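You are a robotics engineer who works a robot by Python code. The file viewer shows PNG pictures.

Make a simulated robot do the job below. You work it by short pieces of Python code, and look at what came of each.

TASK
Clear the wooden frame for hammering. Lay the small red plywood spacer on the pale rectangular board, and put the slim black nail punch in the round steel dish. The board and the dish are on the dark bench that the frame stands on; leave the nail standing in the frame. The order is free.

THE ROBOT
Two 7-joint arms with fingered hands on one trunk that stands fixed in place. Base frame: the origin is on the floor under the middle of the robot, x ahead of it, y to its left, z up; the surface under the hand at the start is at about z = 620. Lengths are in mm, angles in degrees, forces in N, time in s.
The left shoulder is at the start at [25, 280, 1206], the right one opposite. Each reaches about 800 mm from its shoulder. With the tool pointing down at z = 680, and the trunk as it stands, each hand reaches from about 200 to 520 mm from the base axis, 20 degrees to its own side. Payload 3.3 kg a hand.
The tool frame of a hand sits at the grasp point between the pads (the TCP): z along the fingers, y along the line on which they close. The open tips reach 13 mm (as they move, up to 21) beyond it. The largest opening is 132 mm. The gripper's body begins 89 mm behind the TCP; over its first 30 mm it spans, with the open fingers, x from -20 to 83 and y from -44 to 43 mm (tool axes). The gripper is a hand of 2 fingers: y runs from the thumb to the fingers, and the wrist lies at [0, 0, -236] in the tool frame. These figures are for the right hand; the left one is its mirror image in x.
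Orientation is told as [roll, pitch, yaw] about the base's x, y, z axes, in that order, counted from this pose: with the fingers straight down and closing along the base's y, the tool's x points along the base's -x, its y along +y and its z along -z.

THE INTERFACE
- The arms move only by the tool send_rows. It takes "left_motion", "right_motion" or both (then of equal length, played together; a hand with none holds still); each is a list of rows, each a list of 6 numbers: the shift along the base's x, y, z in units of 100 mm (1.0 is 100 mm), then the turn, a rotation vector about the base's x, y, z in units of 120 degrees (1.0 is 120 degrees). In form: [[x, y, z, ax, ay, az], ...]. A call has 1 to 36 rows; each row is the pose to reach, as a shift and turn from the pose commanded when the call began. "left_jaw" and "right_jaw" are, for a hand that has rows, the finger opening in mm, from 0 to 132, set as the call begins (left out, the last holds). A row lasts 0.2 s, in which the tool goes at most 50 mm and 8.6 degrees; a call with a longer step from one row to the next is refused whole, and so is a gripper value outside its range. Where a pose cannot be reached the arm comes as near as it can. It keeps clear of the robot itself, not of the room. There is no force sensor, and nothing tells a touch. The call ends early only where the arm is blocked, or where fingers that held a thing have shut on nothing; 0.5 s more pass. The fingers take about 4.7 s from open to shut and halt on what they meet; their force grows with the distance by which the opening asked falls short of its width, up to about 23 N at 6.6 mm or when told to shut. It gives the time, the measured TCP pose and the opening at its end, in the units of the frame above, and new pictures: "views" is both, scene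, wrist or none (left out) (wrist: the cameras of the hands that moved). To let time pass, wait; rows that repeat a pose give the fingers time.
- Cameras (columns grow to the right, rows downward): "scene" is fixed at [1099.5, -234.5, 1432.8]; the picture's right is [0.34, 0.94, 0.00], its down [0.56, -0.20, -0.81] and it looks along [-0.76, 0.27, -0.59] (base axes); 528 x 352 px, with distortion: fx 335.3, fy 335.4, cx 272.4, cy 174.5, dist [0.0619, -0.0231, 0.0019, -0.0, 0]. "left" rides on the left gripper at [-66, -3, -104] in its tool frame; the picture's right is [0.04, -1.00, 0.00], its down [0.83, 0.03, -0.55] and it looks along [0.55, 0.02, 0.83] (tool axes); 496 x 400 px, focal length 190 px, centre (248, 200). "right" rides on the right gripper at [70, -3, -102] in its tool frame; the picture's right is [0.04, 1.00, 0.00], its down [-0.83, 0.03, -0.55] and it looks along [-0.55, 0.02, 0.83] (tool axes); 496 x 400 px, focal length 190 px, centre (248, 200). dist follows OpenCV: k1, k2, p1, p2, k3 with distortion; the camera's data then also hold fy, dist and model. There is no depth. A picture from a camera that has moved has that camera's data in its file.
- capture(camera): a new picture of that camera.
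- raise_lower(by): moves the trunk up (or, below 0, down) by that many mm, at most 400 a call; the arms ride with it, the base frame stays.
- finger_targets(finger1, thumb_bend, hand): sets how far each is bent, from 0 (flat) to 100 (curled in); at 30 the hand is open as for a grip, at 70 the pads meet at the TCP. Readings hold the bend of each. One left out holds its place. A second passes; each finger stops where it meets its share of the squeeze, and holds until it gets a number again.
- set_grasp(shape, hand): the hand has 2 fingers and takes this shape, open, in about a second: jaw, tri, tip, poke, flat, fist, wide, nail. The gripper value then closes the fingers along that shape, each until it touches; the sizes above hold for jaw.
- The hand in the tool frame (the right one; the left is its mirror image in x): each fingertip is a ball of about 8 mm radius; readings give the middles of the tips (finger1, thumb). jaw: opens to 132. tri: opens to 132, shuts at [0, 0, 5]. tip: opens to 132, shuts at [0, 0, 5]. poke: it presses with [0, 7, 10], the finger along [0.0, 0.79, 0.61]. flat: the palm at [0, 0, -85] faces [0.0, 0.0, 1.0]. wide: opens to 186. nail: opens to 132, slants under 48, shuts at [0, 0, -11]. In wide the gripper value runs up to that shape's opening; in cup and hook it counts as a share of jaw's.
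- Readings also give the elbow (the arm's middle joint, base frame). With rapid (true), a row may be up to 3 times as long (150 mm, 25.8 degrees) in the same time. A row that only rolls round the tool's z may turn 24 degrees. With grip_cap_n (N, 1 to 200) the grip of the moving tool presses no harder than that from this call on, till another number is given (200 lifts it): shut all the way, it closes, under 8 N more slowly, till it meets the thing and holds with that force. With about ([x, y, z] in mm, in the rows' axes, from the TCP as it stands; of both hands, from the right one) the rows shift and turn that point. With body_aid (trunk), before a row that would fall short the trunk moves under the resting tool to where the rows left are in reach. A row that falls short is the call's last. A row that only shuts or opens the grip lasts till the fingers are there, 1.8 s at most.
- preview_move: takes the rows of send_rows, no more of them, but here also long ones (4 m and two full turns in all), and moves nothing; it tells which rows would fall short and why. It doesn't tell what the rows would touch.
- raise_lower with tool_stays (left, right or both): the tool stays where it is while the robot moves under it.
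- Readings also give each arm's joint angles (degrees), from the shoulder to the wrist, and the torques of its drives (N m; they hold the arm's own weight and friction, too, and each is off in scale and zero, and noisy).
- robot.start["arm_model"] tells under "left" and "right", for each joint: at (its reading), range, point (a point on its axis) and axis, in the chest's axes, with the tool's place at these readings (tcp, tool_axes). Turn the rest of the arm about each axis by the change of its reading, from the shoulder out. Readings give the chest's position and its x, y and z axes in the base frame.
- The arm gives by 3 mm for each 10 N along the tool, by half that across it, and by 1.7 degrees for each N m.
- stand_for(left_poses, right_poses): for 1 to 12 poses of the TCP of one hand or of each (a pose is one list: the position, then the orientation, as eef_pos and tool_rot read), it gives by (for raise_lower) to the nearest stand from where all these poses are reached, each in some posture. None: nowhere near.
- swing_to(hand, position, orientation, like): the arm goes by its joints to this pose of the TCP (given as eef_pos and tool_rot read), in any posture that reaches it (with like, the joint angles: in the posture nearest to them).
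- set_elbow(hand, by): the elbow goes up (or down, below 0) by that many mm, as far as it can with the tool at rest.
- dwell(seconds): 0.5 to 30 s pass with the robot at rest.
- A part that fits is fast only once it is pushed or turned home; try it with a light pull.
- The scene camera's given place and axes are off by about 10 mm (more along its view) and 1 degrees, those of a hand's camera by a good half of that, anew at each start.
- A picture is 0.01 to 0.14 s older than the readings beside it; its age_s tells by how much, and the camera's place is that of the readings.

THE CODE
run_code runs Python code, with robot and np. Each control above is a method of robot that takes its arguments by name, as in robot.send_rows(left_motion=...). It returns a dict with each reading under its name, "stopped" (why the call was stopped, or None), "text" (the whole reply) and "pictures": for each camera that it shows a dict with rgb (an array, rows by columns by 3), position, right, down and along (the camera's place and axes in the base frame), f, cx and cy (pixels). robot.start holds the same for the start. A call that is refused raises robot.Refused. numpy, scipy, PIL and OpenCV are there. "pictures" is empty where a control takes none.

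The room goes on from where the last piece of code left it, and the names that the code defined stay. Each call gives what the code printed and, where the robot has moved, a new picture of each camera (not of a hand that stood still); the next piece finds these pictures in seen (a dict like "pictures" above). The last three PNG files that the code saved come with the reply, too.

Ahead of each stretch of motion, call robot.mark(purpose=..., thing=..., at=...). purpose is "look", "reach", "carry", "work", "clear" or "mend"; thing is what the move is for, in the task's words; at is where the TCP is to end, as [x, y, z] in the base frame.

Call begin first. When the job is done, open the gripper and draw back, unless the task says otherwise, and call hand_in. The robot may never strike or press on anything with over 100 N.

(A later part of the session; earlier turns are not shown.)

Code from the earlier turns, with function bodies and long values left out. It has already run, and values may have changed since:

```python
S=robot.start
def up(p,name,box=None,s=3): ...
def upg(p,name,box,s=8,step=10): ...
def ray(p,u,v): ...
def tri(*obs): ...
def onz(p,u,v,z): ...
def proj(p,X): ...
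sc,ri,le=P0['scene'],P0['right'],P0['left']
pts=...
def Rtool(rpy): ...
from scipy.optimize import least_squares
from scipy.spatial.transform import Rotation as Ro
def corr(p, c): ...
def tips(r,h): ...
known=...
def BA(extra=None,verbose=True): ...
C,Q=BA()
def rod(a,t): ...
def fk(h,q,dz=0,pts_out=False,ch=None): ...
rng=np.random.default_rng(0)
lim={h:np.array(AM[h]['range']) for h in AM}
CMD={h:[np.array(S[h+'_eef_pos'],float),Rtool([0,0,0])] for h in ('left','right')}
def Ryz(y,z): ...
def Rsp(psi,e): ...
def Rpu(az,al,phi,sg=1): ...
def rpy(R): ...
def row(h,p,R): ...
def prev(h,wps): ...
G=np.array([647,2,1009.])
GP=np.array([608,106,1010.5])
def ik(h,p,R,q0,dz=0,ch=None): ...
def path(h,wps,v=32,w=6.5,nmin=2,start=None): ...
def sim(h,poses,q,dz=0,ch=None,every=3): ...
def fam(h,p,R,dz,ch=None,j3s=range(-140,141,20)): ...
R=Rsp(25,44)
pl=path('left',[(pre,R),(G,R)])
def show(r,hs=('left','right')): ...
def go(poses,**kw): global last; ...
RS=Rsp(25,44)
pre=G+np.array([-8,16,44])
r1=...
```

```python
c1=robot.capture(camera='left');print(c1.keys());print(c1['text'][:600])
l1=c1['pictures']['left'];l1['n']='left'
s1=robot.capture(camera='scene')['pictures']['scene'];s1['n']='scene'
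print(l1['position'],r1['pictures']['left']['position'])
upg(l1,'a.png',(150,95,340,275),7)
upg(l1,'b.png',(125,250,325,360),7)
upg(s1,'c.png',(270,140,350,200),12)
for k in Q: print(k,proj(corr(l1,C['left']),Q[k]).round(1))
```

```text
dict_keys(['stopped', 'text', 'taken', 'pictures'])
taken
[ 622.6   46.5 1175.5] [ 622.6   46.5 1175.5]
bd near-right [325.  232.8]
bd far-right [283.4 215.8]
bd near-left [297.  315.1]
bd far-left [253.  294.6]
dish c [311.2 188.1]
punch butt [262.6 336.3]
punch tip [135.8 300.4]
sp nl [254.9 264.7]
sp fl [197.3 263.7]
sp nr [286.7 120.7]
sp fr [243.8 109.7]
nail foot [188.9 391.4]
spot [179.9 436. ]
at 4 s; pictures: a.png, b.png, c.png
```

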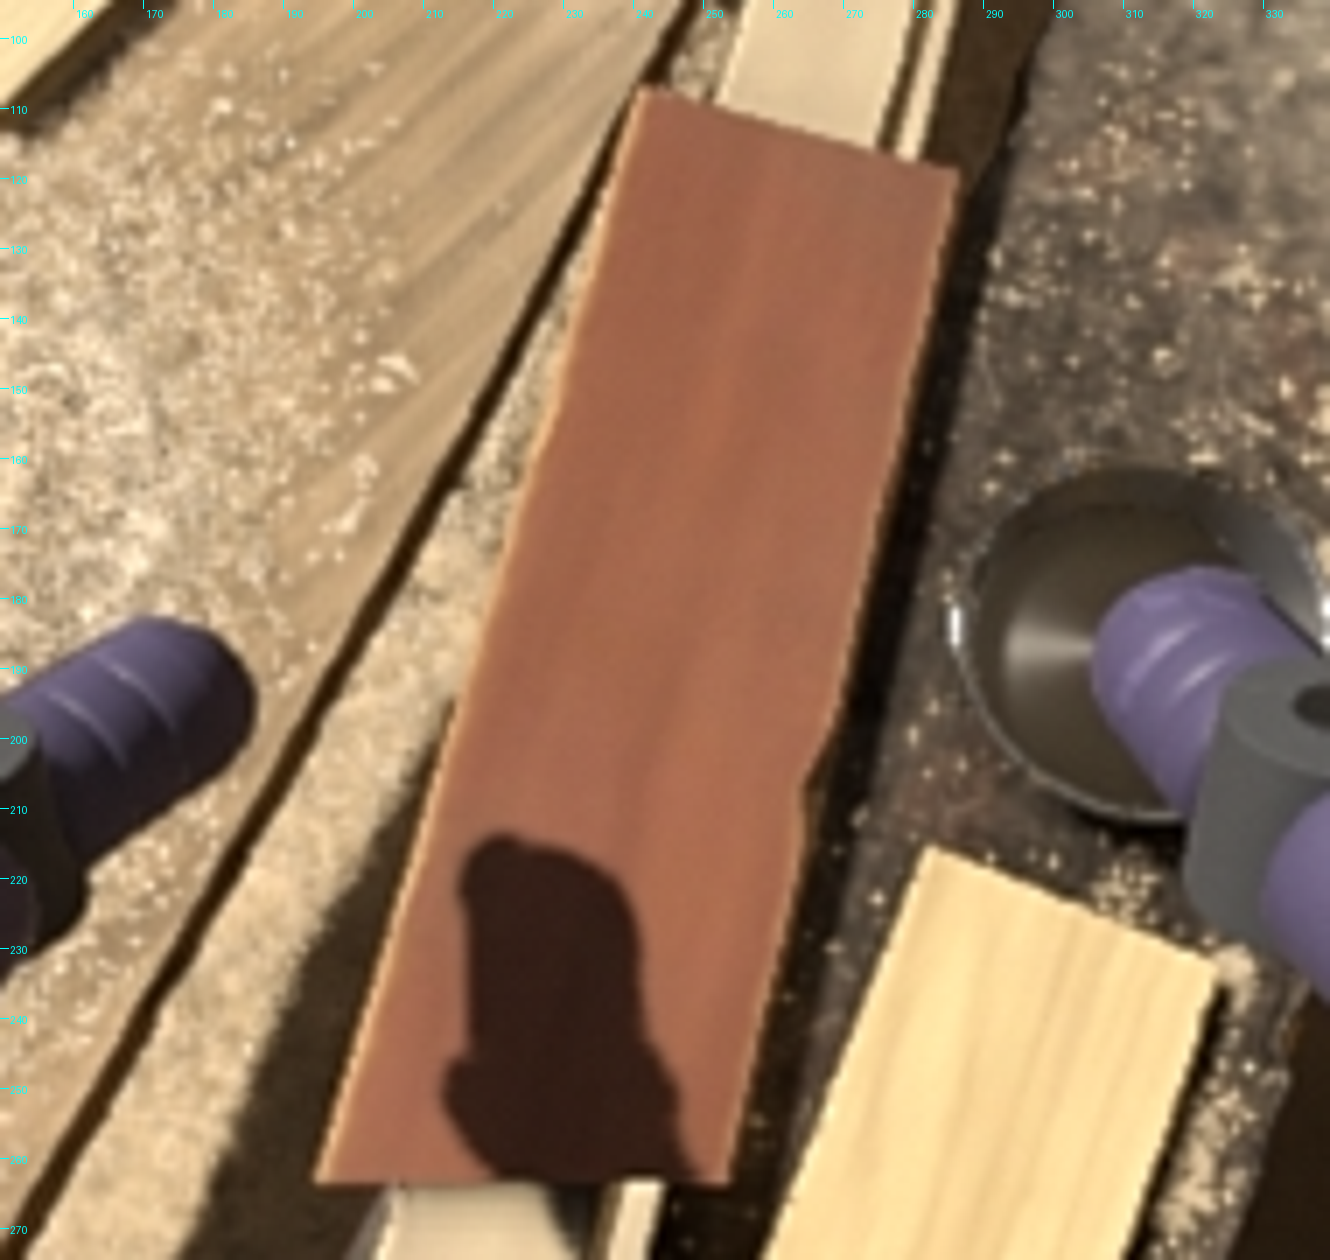

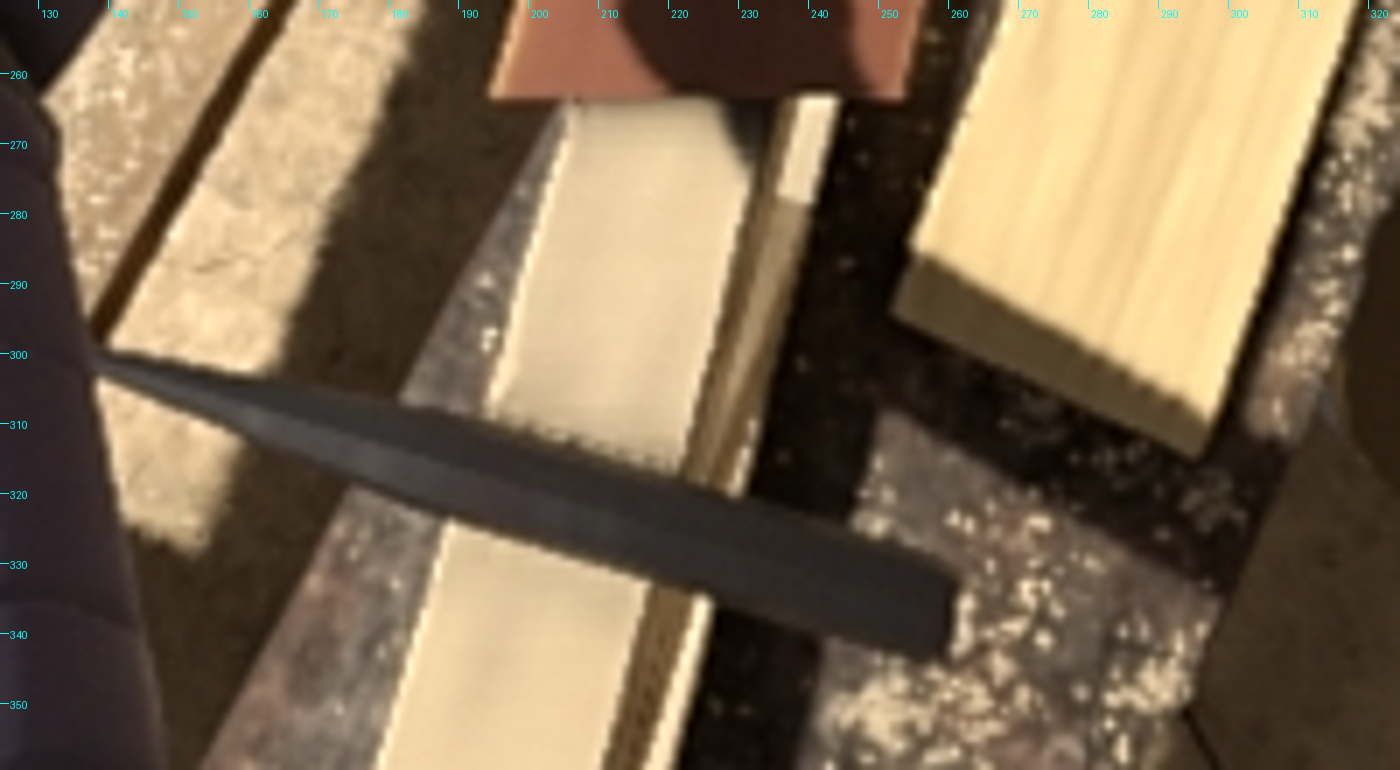

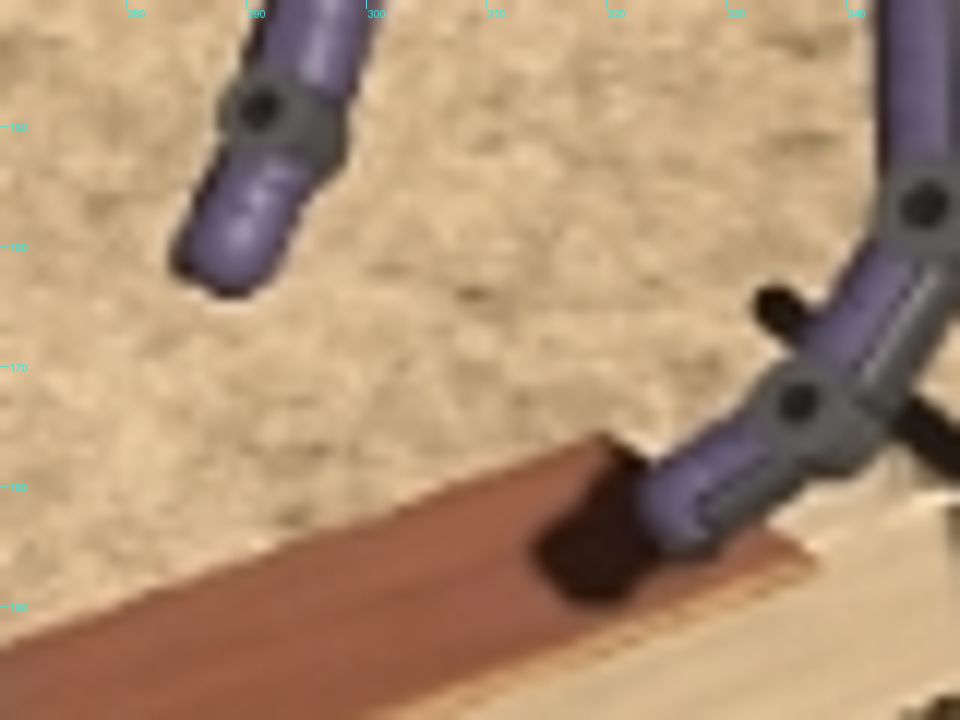

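```python
t1=tips(r1,'left')
known+=[(t1[0],s1,326.7,181.8,.8),(t1[1],s1,288.7,159.8,.8),(t1[0],l1,173,195.3,1.5),(t1[1],l1,319.5,189,1.5)]
for k,uv in {'sp fr':(240.8,106.5),'sp nr':(286.7,118.9),'sp nl':(253.5,263.4),'sp fl':(194.4,263.4),'bd far-right':(282,215.2),'bd near-right':(323.6,232),'bd far-left':(251.8,294.2),'bd near-left':(296,314.8)}.items(): pts[k].append((l1,)+uv)
pts['punch butt'].append((l1,260.7,338,1.5))
C,Q=BA()
l1c=corr(l1,C['left']);scc=corr(sc,C['scene'])
zr=Q['nail foot'][2]
for nm,uv in {'rail far':[(251.8,109),(206,264),(194,307),(188,325),(178.5,358)],'rail near':[(275,115),(232,272),(222,316),(216.8,333),(210.5,358)]}.items():
    print(nm,[onz(l1c,*u,zr).tolist() for u in uv])
print('punch',[onz(l1c,*u,zr+4.5).tolist() for u in [(261.5,331.5),(259.5,344),(222,318.5),(217,332.3),(193,309.7),(188,323.2),(139,301.5)]])
```

```text
cost 16.1368616386829 74
scene [ 8.58  0.93 15.54 -0.84  0.75 -0.27]
right [ 9.35 10.28  0.58 -1.02  0.02  0.12]
left [ 0.64 -0.86  9.06 -0.14  0.22  0.31]
bd near-right [456.7 -53.  640.4] [1.7 1.2 3.3] [[-0.1, 0.2], [0.1, 0.0], [0.1, -0.0], [0.1, 0.2]]
bd far-right [576.7 -52.2 640.4] [1.6 1.3 3.3] [[-0.6, 0.2], [0.3, -0.1], [-0.2, -0.2], [0.0, 0.2]]
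bd near-left [455.8 167.8 640.2] [2.1 1.8 3.3] [[0.2, -0.6], [-0.2, 0.0], [0.2, -0.2], [-0.1, 0.1]]
bd far-left [575.2 168.4 640.4] [2.  1.8 3.3] [[0.2, -0.2], [-0.6, -0.4], [0.0, -0.2], [-0.0, 0.3]]
dish c [ 530.9 -161.2  630.1] [1.6 1.4 3.4] [[0.1, 0.1], [-0.2, -0.0], [-0.2, 0.1]]
punch butt [ 591.9  104.  1011.8] [1.  1.1 1.3] [[0.2, 0.2], [0.2, 0.0], [0.4, -0.8]]
punch tip [ 691.3  121.  1011.5] [1.3 1.4 1.5] [[-0.0, 0.0], [0.0, 0.0]]
sp nl [ 616.5   59.4 1011.2] [0.7 0.7 1. ] [[-0.1, -0.0], [-0.1, 0.2], [0.0, 0.1]]
sp fl [ 659.3   77.6 1011.2] [0.7 0.8 1.1] [[0.1, 0.1], [0.1, 0.2], [0.1, -0.1]]
sp nr [ 637.7  -69.6 1011.2] [0.7 0.7 1. ] [[-0.5, -0.4], [0.2, -0.2], [-0.3, -0.1]]
sp fr [ 681.5  -65.4 1011.6] [0.7 0.8 1. ] [[-0.1, 0.4], [-0.2, 0.4], [0.2, 0.3]]
nail foot [ 626.   159.7 1007.2] [1.3 1.5 1.5] [[0.0, -0.1], [-0.0, -0.0]]
spot [ 619.9  185.6 1007.2] [1.3 1.6 1.5] [[0.0, -0.0], [-0.0, -0.0]]
[[-0.1, 0.5], [-0.5, 0.1], [0.4, 0.1], [0.8, -0.1], [0.6, -2.6], [0.4, -1.2], [-1.1, 0.5], [1.7, -1.3], [0.5, -0.8], [0.1, 0.2], [-0.9, 0.4], [-0.4, 0.7]]
rail far [[672.5, -70.2, 1007.2], [651.4, 75.3, 1007.2], [646.2, 107.5, 1007.2], [644.9, 120.5, 1007.2], [641.5, 142.7, 1007.2]]
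rail near [[649.5, -72.4, 1007.2], [629.6, 72.5, 1007.2], [623.7, 104.5, 1007.2], [622.5, 116.6, 1007.2], [619.8, 133.2, 1007.2]]
punch [[593.0, 100.5, 1011.7], [591.3, 108.5, 1011.7], [623.0, 104.3, 1011.7], [622.5, 114.0, 1011.7], [645.4, 107.7, 1011.7], [644.8, 117.3, 1011.7], [685.9, 119.1, 1011.7]]
at 4 s; pictures: none, as the robot has not moved
```

```python
ball=np.array([648.7,0.8,1008.9])
Gs=ball-5*RS[:,2]
eL=np.array(r1['left_eef_pos'])-CMD['left'][0]
pl=path('left',[(Gs-eL,RS)],v=18)
print(prev('left',pl)['text'])
robot.mark(purpose='reach',thing='small red plywood spacer',at=Gs.tolist())
r2=go({'left':pl},left_jaw=64,views='both')
print(tips(r2,'left'),np.mean(tips(r2,'left'),0))
upg(r2['pictures']['left'],'a.png',(130,80,370,320),5,20)
upg(r2['pictures']['scene'],'b.png',(250,125,390,225),9)
```

```text
every row is in reach
left fingertips at the last pose, as now bent (base frame): [[689.0, 17.0, 1009.0], [605.0, -22.0, 1008.0]]
left err [ 0.5  1.6 -2. ] [ 0.1  0.  -0. ]
t 5.6 stopped None chest [10.4, -1.6, 1205.4]
left [648.6, 2.6, 1009.3] [0.0, -45.9, -65.0] w 63.9 tips [[0.4, 39.9, 4.8], [0.8, -40.8, 3.4]] q [95.8, -6.6, -136.5, 19.7, -4.0, 51.3, -157.9]
[array([ 686.1008063 ,   16.59070453, 1005.67236806]), array([ 612.4192351 ,  -16.35112388, 1006.35939545])] [6.49260021e+02 1.19790326e-01 1.00601588e+03]
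at 6 s; pictures: scene, left, a.png, b.png
```

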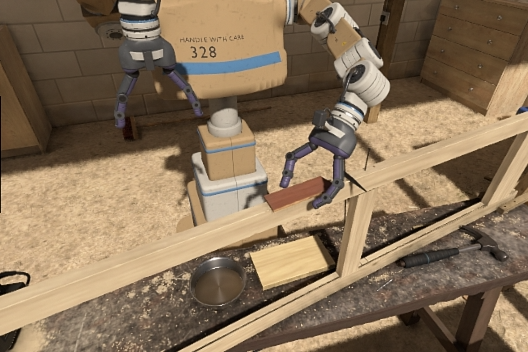

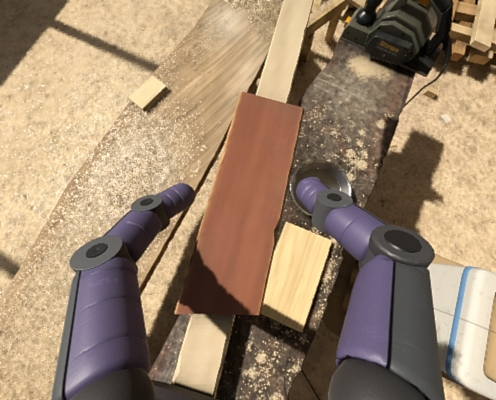

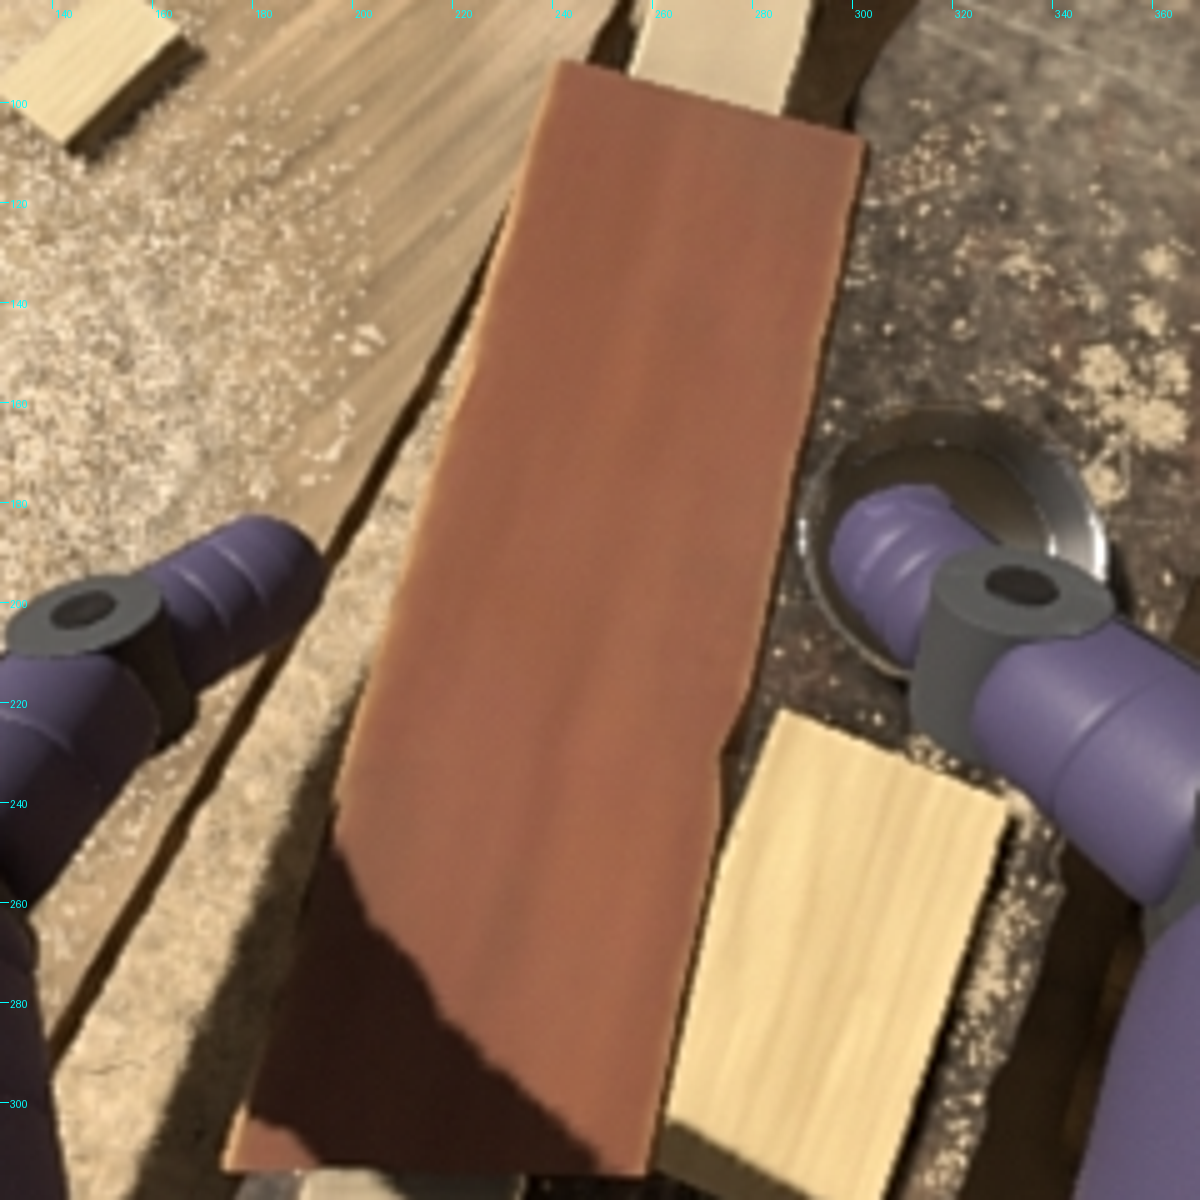

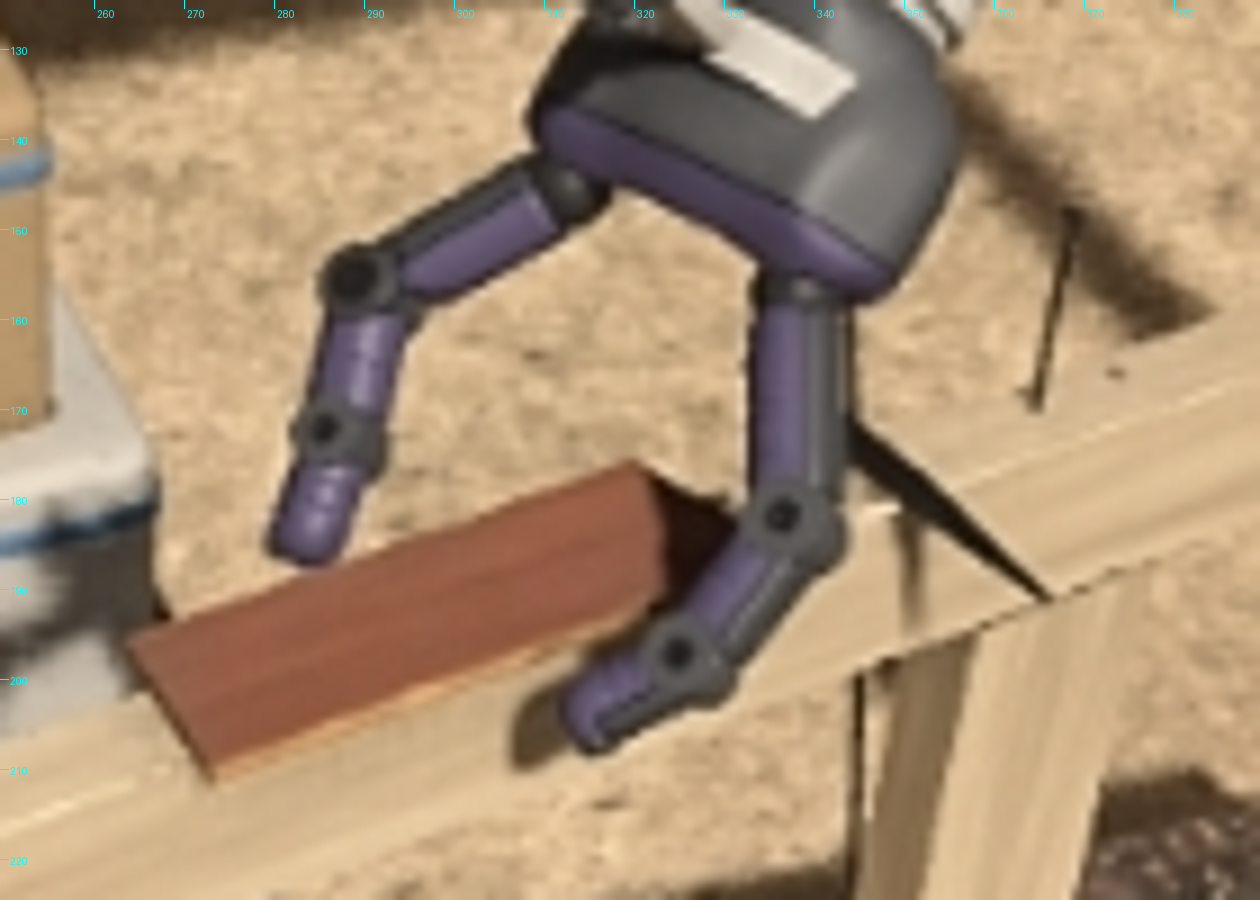

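```python
l2=seen['left'];l2['n']='left';l2c=corr(l2,C['left'])
print(l2['position'],r2['pictures']['left']['position'])
obs2={'sp fr':(241,91.3),'sp nr':(303,107.3),'sp nl':(258.8,314.3),'sp fl':(174,313)}
for k in obs2: print(k,(proj(l2c,Q[k])-obs2[k]).round(1))
def f(d): 
    q=dict(l2c);q['position']=l2c['position']+d
    return np.concatenate([proj(q,Q[k])-obs2[k] for k in obs2])
s=least_squares(f,np.zeros(3));print(s.x,s.fun.round(1))
l2c['position']=l2c['position']+s.x
print(tri((scc,315.8,203.8),(l2c,181,194.5)),tri((scc,283.7,183.4),(l2c,310,189.5)))
print(tri((scc,326.7,181.8),(l1c,173,195.3)),tri((scc,288.7,159.8),(l1c,319.5,189)),t1)
```

```text
[ 633.8   26.7 1131.2] [ 633.8   26.7 1131.2]
sp fr [-0.4 -1. ]
sp nr [ 0.4 -0.9]
sp nl [0.4 3.1]
sp fl [-1.7  3.5]
[-0.32303069  0.86292677  1.98152125] [-0.1  0.  -0.4 -0.1  0.4 -0.2 -0.   0.2]
(array([ 688.3,   16.3, 1007.5]), [0.0, 0.0]) (array([ 613.9,  -17.8, 1008.6]), [0.2, 0.2])
(array([ 682.1,   37.2, 1049.1]), [0.2, 0.2]) (array([ 597.4,   -2. , 1050.8]), [0.0, 0.0]) [array([ 681.9274916 ,   37.87035538, 1050.46184654]), array([ 597.35955115,   -1.77517638, 1050.13740826])]
at 6 s; pictures: none, as the robot has not moved
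```

```python
robot.mark(purpose='reach',thing='small red plywood spacer',at=Gs.tolist())
r3=go({'left':[(CMD['left'][0]+[-.7,0,.7],RS)]},left_jaw=0,grip_cap_n=12,views='both')
upg(r3['pictures']['left'],'a.png',(130,80,370,320),5,20)
upg(r3['pictures']['scene'],'b.png',(250,125,390,225),9)
```

```text
left err [-1.  -0.1 -0.1] [ 0.1  0.  -0. ]
t 7.4 stopped None chest [10.4, -1.6, 1205.4]
left [646.4, 0.9, 1011.9] [0.0, -45.9, -65.0] w 43.4 tips [[0.0, 29.0, 4.4], [0.4, -30.8, 3.8]] q [97.8, -5.0, -135.9, 25.0, -4.6, 48.4, -158.1]
at 7 s; pictures: scene, left, a.png, b.png
```

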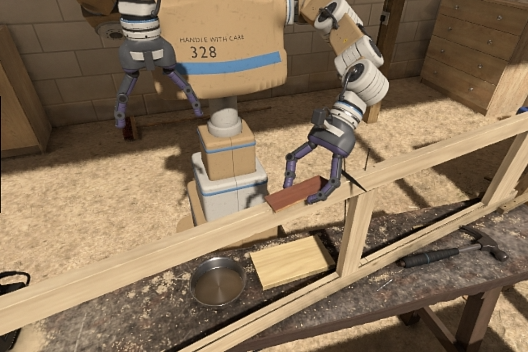

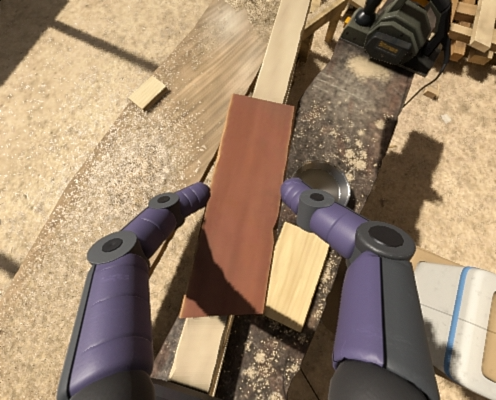

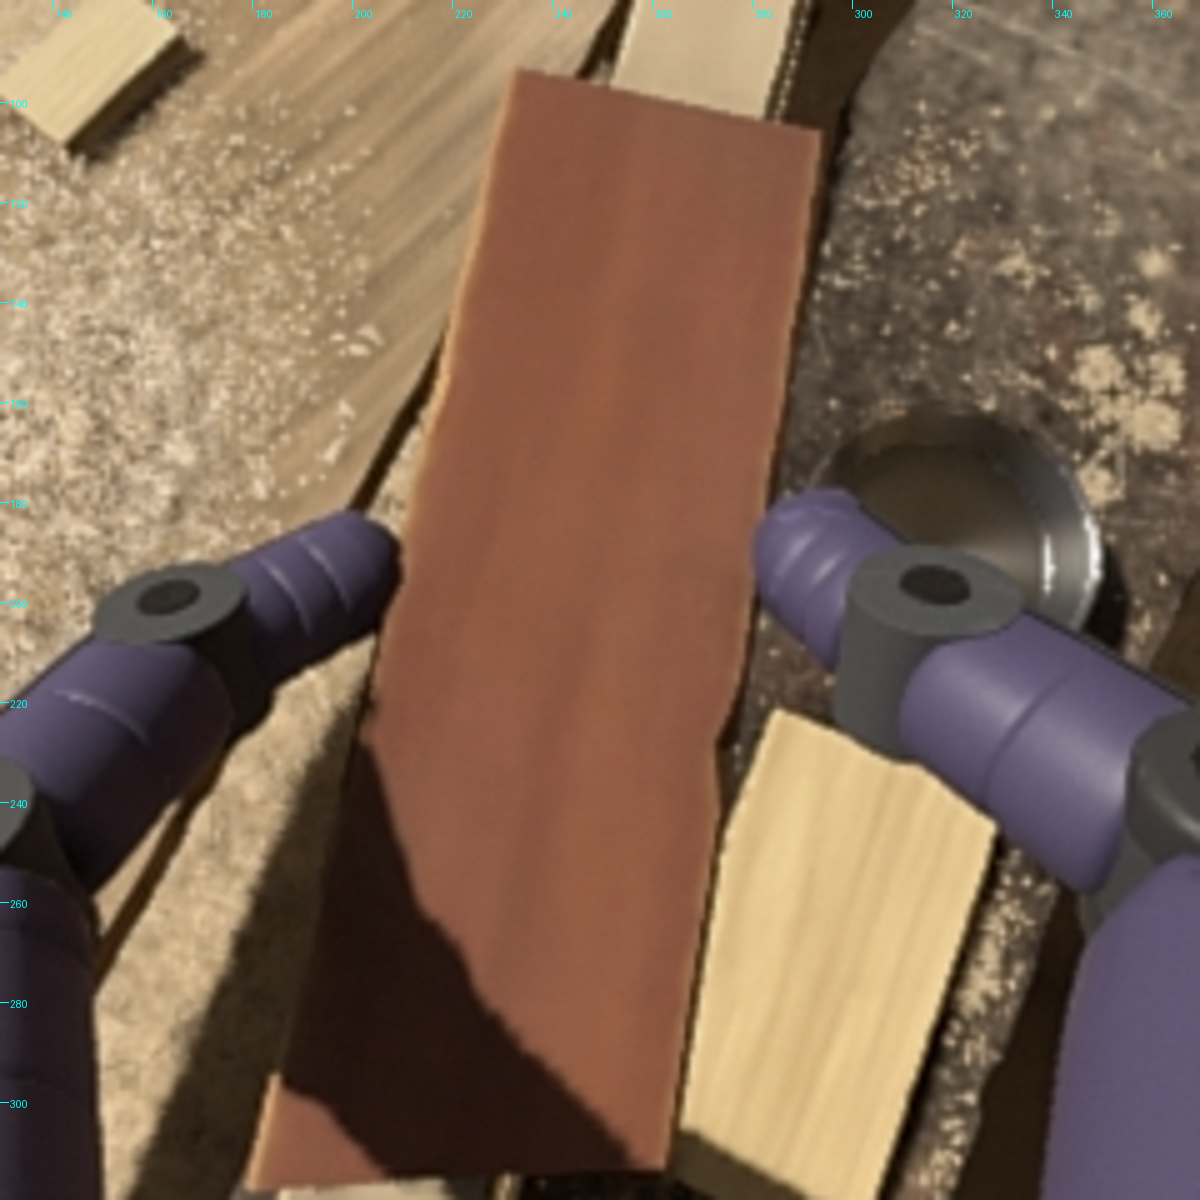

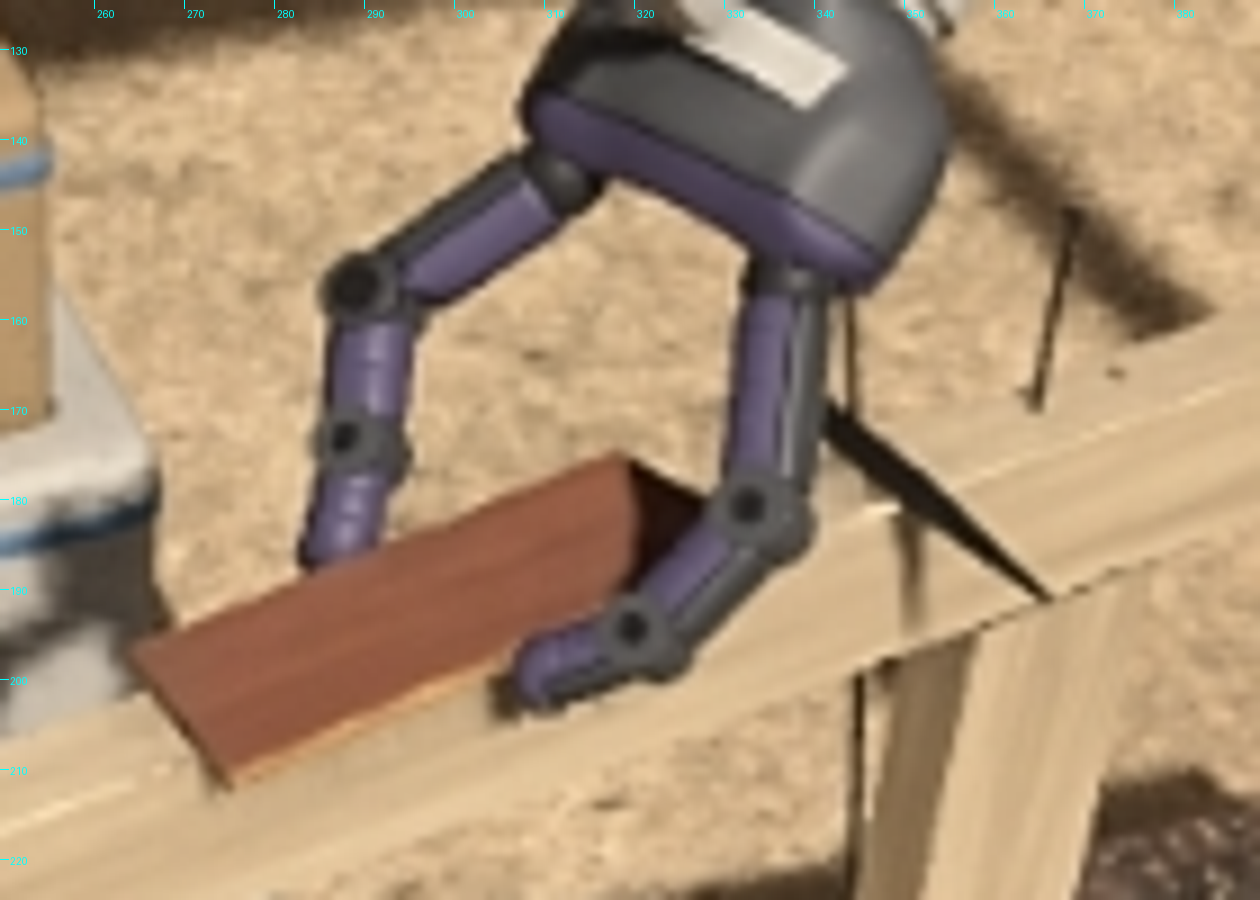

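```python
p0=CMD['left'][0]
RP=Rsp(28,44)
pl=path('left',[(p0+[-3,1,28],RS),(p0+[-60,6,38],RS),([525,35,1020],Rsp(27,44)),([514,58,950],RP)],v=28)
print(prev('left',pl)['text'])
robot.mark(purpose='carry',thing='small red plywood spacer',at=[514,60,652])
r4=go({'left':pl},views='both')
```

```text
every row is in reach
left fingertips at the last pose, as now bent (base frame): [[539.0, 69.0, 947.0], [487.0, 42.0, 948.0]]
left err [-1.8 -0.3  1.6] [ 0.4  0.2 -0.2]
t 10.4 stopped None chest [9.5, 0.4, 1203.7]
left [512.2, 57.7, 951.6] [0.0, -45.6, -62.2] w 43.4 tips [[0.0, 29.0, 4.4], [0.4, -30.8, 3.8]] q [111.2, 23.1, -135.4, 95.6, -5.9, 4.5, -164.1]
at 10 s; pictures: scene, left
```

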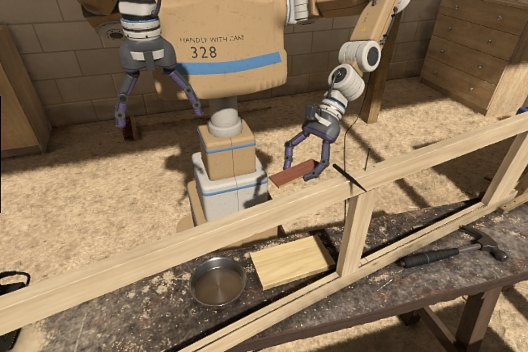

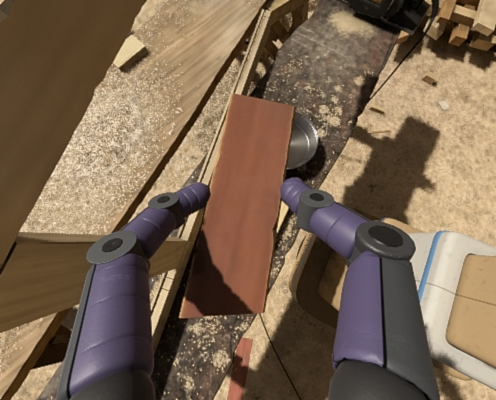

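```python
robot.mark(purpose='carry',thing='small red plywood spacer',at=[514,60,652])
r5=robot.raise_lower(by=-170)
show(r5);print(r5['chest axes'],r5['trunk travel left (down, up)'])
for h in CMD:
    r=robot.preview_move(**{h+'_motion':[[0,0,0,0,0,0]]});print(r['text'],np.round(tips(r5,h),1))
    CMD[h]=[np.array(r5[h+'_eef_pos'],float),Rtool(r5[h+'_tool_rot'])]
for psi in (22,25,28,31):
    print(psi,prev('left',path('left',[([515,60,652],Rsp(psi,44))]))['text'])
```

```text
t 13.0 stopped None chest [23.6, 0.1, 1034.8]
left [511.6, 59.0, 780.9] [0.1, -45.7, -62.2] w 43.4 tips [[0.0, 29.0, 4.4], [0.4, -30.8, 3.8]] q [106.4, 30.6, -117.1, 99.2, -21.8, 0.1, -172.2]
right [449.6, -216.9, 939.0] [0.1, 0.0, 0.0] w 132.1 tips [[-0.6, 74.5, 5.0], [0.5, -73.9, 5.0]] q [139.5, 13.6, -121.5, 76.6, -83.7, 45.2, 53.5]
[[0.995, 0.0, -0.1001], [0.0, 1.0, -0.0002], [0.1001, 0.0002, 0.995]] [-317.0, 443.0]
every row is in reach
left fingertips at the last pose, as now bent (base frame): [[539.0, 69.0, 777.0], [487.0, 42.0, 778.0]] [[538.7  69.8 777.9]
 [485.5  42.4 777.9]]
every row is in reach
right fingertips at the last pose, as now bent (base frame): [[448.0, -144.0, 936.0], [448.0, -292.0, 936.0]] [[ 450.2 -142.4  934.1]
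 [ 449.1 -290.8  933.9]]
22 every row is in reach
left fingertips at the last pose, as now bent (base frame): [[544.0, 67.0, 648.0], [489.0, 45.0, 649.0]]
25 every row is in reach
left fingertips at the last pose, as now bent (base frame): [[543.0, 68.0, 648.0], [490.0, 44.0, 649.0]]
28 every row is in reach
left fingertips at the last pose, as now bent (base frame): [[543.0, 70.0, 648.0], [490.0, 43.0, 649.0]]
31 every row is in reach
left fingertips at the last pose, as now bent (base frame): [[542.0, 71.0, 648.0], [491.0, 41.0, 649.0]]
at 13 s; pictures: scene, right, left
```

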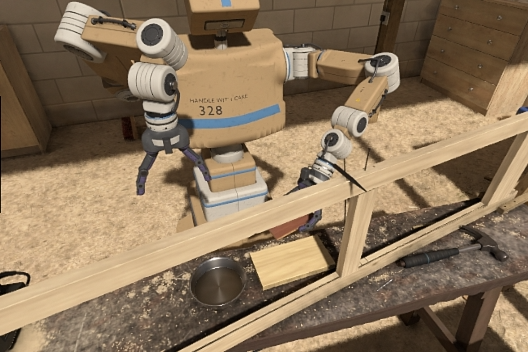

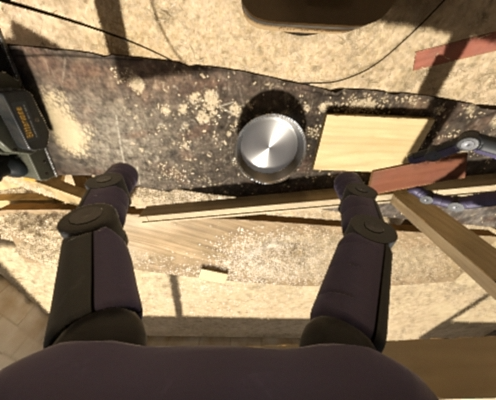

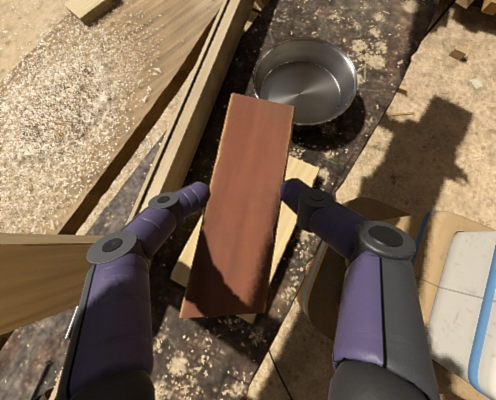

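```python
l5=seen['left'];l5['n']='left';g5=seen['right'];g5['n']='right';s5=seen['scene'];s5['n']='scene'
upg(g5,'a.png',(225,95,445,200),7)
upg(l5,'b.png',(230,25,380,185),8)
upg(l5,'c.png',(150,240,310,340),8)
for k in list(Q)[:5]: print(k,proj(corr(g5,C['right']),Q[k]).round(1),proj(corr(l5,C['left']),Q[k]).round(1))
```

```text
bd near-right [325.9 115.3] [319.4 167.7]
bd far-right [312.4 170.3] [242.3 135.5]
bd near-left [434.2 119.4] [251.9 325.7]
bd far-left [404.7 172.9] [166.6 279.4]
dish c [267.7 147.9] [298.4  93.7]
at 13 s; pictures: a.png, b.png, c.png
```

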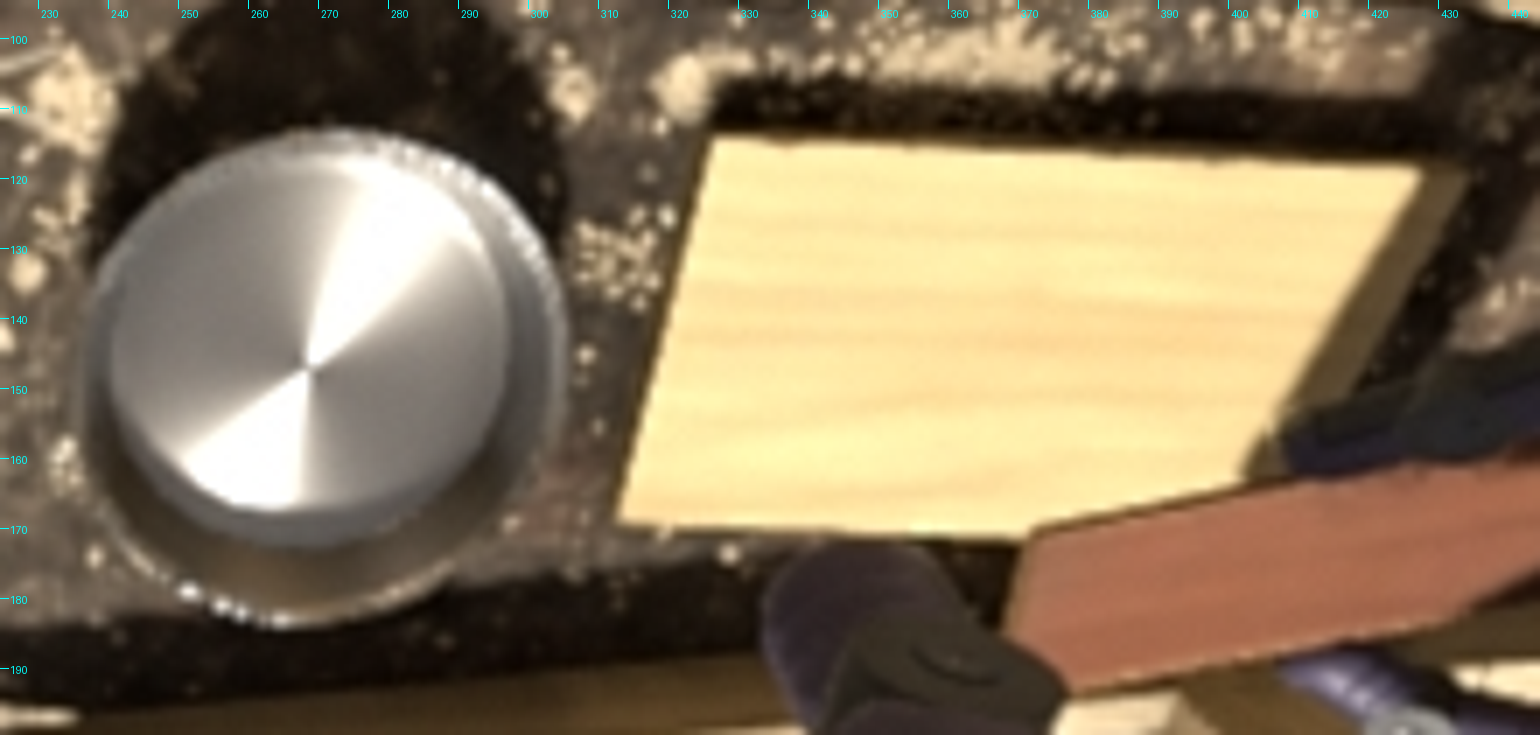

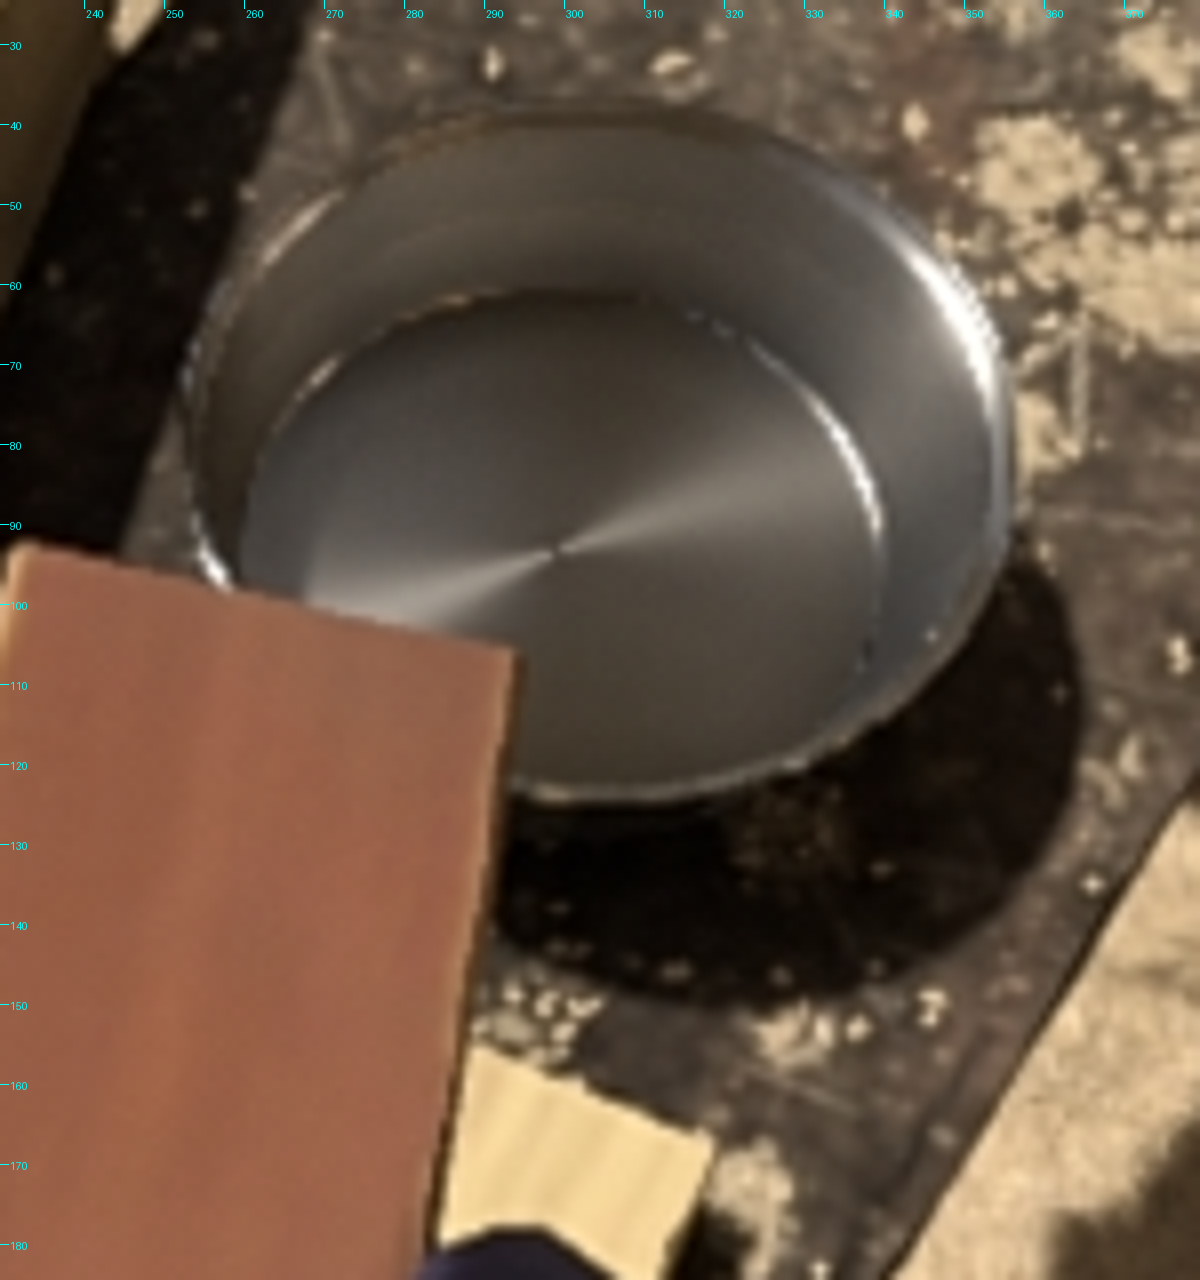

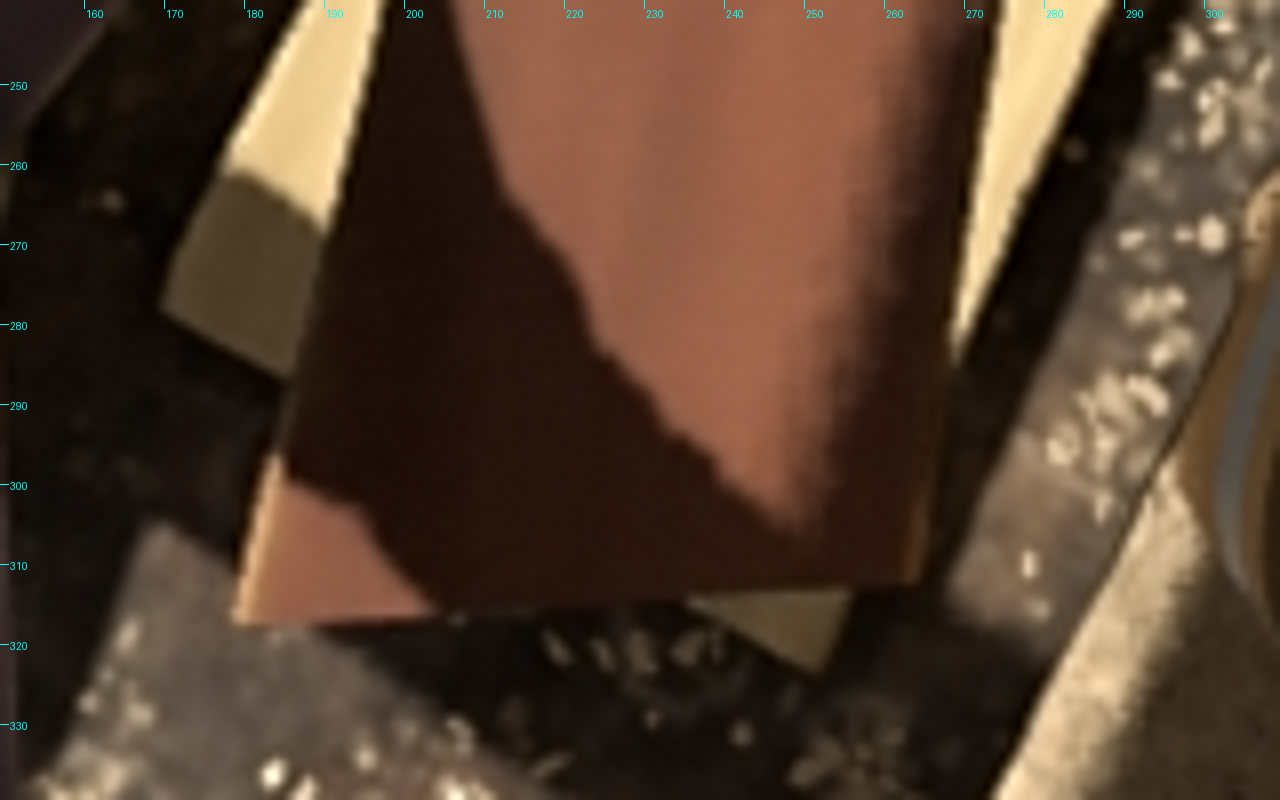

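```python
for k,uv in {'bd near-right':(326.2,113.8),'bd far-right':(312.4,169.3),'bd near-left':(434.6,118.8),'dish c':(268.7,147.2)}.items(): pts[k].append((g5,)+uv)
for k,uv in {'bd near-right':(318.7,166.5),'bd far-left':(169.3,278.2),'bd near-left':(251.8,323.8),'dish c':(299,93.2)}.items(): pts[k].append((l5,)+uv)
C,Q=BA()
l5c=corr(l5,C['left'])
for z in (625,628,631):
    M=np.array([onz(l5c,*u,z)[:2] for u in [(259.8,90),(269,71.5),(298,60.5),(320,66),(334,78),(339.5,93),(337.5,107)]])
    print(z,least_squares(lambda c:np.linalg.norm(M-c[:2],axis=1)-c[2],[527,-160,70]).x.round(1))
for z in (655,660,665):
    M=np.array([onz(l5c,*u,z)[:2] for u in [(253,75),(266,53),(302,38),(342,54),(355,85),(340,114),(305,123.7),(256,96)]])
    print(z,least_squares(lambda c:np.linalg.norm(M-c[:2],axis=1)-c[2],[527,-160,70]).x.round(1))
```

```text
cost 28.503160707420403 90
scene [ 9.47  0.35 15.27 -0.91  0.67 -0.18]
right [ 9.37 10.51  0.89 -1.08 -0.05 -0.08]
left [ 0.61 -0.7   9.04 -0.17  0.24  0.33]
bd near-right [456.5 -54.1 638.5] [0.8 0.8 1.6] [[-0.2, 0.5], [0.2, -0.4], [0.2, -0.1], [-0.0, -0.3], [-0.4, 1.0], [0.6, 0.9]]
bd far-right [576.4 -52.8 638.4] [1.  1.  1.7] [[-0.5, 0.4], [0.5, -0.6], [-0.3, -0.1], [0.0, -0.1], [-0.1, 0.4]]
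bd near-left [455.7 167.4 638.2] [1.  1.  1.7] [[0.3, -0.5], [0.0, -0.2], [0.3, -0.3], [-0.2, -0.6], [-0.4, 0.5], [0.4, 0.6]]
bd far-left [574.2 167.4 638.2] [1.1 1.  1.7] [[-0.1, -0.1], [-0.6, -0.9], [0.3, 0.2], [0.4, -0.3], [-0.9, 0.2]]
dish c [ 530.4 -161.6  630.4] [0.8 1.  1.5] [[0.2, -0.3], [0.2, -0.5], [-0.1, 0.1], [-0.7, 0.2], [-0.2, 0.1]]
punch butt [ 591.8  104.3 1010.9] [0.9 1.  1.3] [[0.3, 0.2], [0.4, -0.0], [0.4, -1.4]]
punch tip [ 691.2  121.1 1010.8] [1.2 1.3 1.3] [[-0.0, 0.0], [0.0, 0.0]]
sp nl [ 616.4   59.6 1010.7] [0.7 0.6 1. ] [[-0.1, -0.0], [0.1, 0.2], [0.0, -0.0]]
sp fl [ 659.3   77.9 1010.7] [0.7 0.7 1. ] [[0.2, 0.1], [0.3, 0.2], [0.1, -0.1]]
sp nr [ 637.6  -69.7 1010.9] [0.7 0.7 0.9] [[-0.5, -0.3], [0.3, -0.4], [-0.3, -0.1]]
sp fr [ 681.4  -65.4 1011.3] [0.7 0.7 0.9] [[-0.0, 0.4], [-0.2, 0.3], [0.2, 0.3]]
nail foot [ 625.9  159.9 1006.2] [1.2 1.4 1.4] [[-0.0, 0.0], [0.0, 0.0]]
spot [ 619.8  185.8 1006.1] [1.2 1.5 1.4] [[-0.0, 0.0], [0.0, 0.0]]
[[-0.2, 0.1], [-0.7, -0.1], [0.4, 0.1], [0.8, 0.1], [0.6, -2.9], [0.3, -1.6], [-0.5, 0.3], [1.7, -2.4], [0.5, -0.9], [0.1, 0.1], [-1.0, 0.0], [-0.4, 0.3]]
625 [ 530.4 -166.7   64.7]
628 [ 530. -164.   64.]
631 [ 529.6 -161.3   63.3]
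655 [ 530.1 -164.5   74.5]
660 [ 529.4 -159.4   72.9]
665 [ 528.7 -154.4   71.3]
at 13 s; pictures: none, as the robot has not moved
```

```python
RP=Rsp(23,44)
PB=np.array([515,59,650.])
pl=path('left',[(PB+[0,0,25],RP),(PB,RP)],v=22)
t=prev('left',pl)['text'];print(t)
assert 'every row' in t
robot.mark(purpose='carry',thing='small red plywood spacer',at=PB.tolist())
r6=go({'left':pl},views='both')
print(r6['left_joint torques'],r5['left_joint torques'])
upg(r6['pictures']['scene'],'a.png',(230,205,370,305),9)
g=robot.capture(camera='right')['pictures']['right']
upg(g,'b.png',(300,90,460,200),8)
```

```text
every row is in reach
left fingertips at the last pose, as now bent (base frame): [[544.0, 66.0, 646.0], [489.0, 44.0, 647.0]]
left err [ 1.2 -3.4  2.5] [-0.7 -0.1  0.2]
t 15.0 stopped None chest [24.2, 0.3, 1036.4]
left [516.2, 55.6, 652.5] [-0.3, -46.7, -66.6] w 43.7 tips [[0.0, 29.0, 4.4], [0.4, -30.8, 3.8]] q [96.5, 16.7, -144.2, 79.8, 10.5, 6.0, -173.0]
[11.03, -0.04, 2.09, -1.17, -0.34, -0.17, 0.01] [13.36, -0.45, 5.94, -0.66, 1.1, 0.0, -0.03]
at 15 s; pictures: scene, left, a.png, b.png
```

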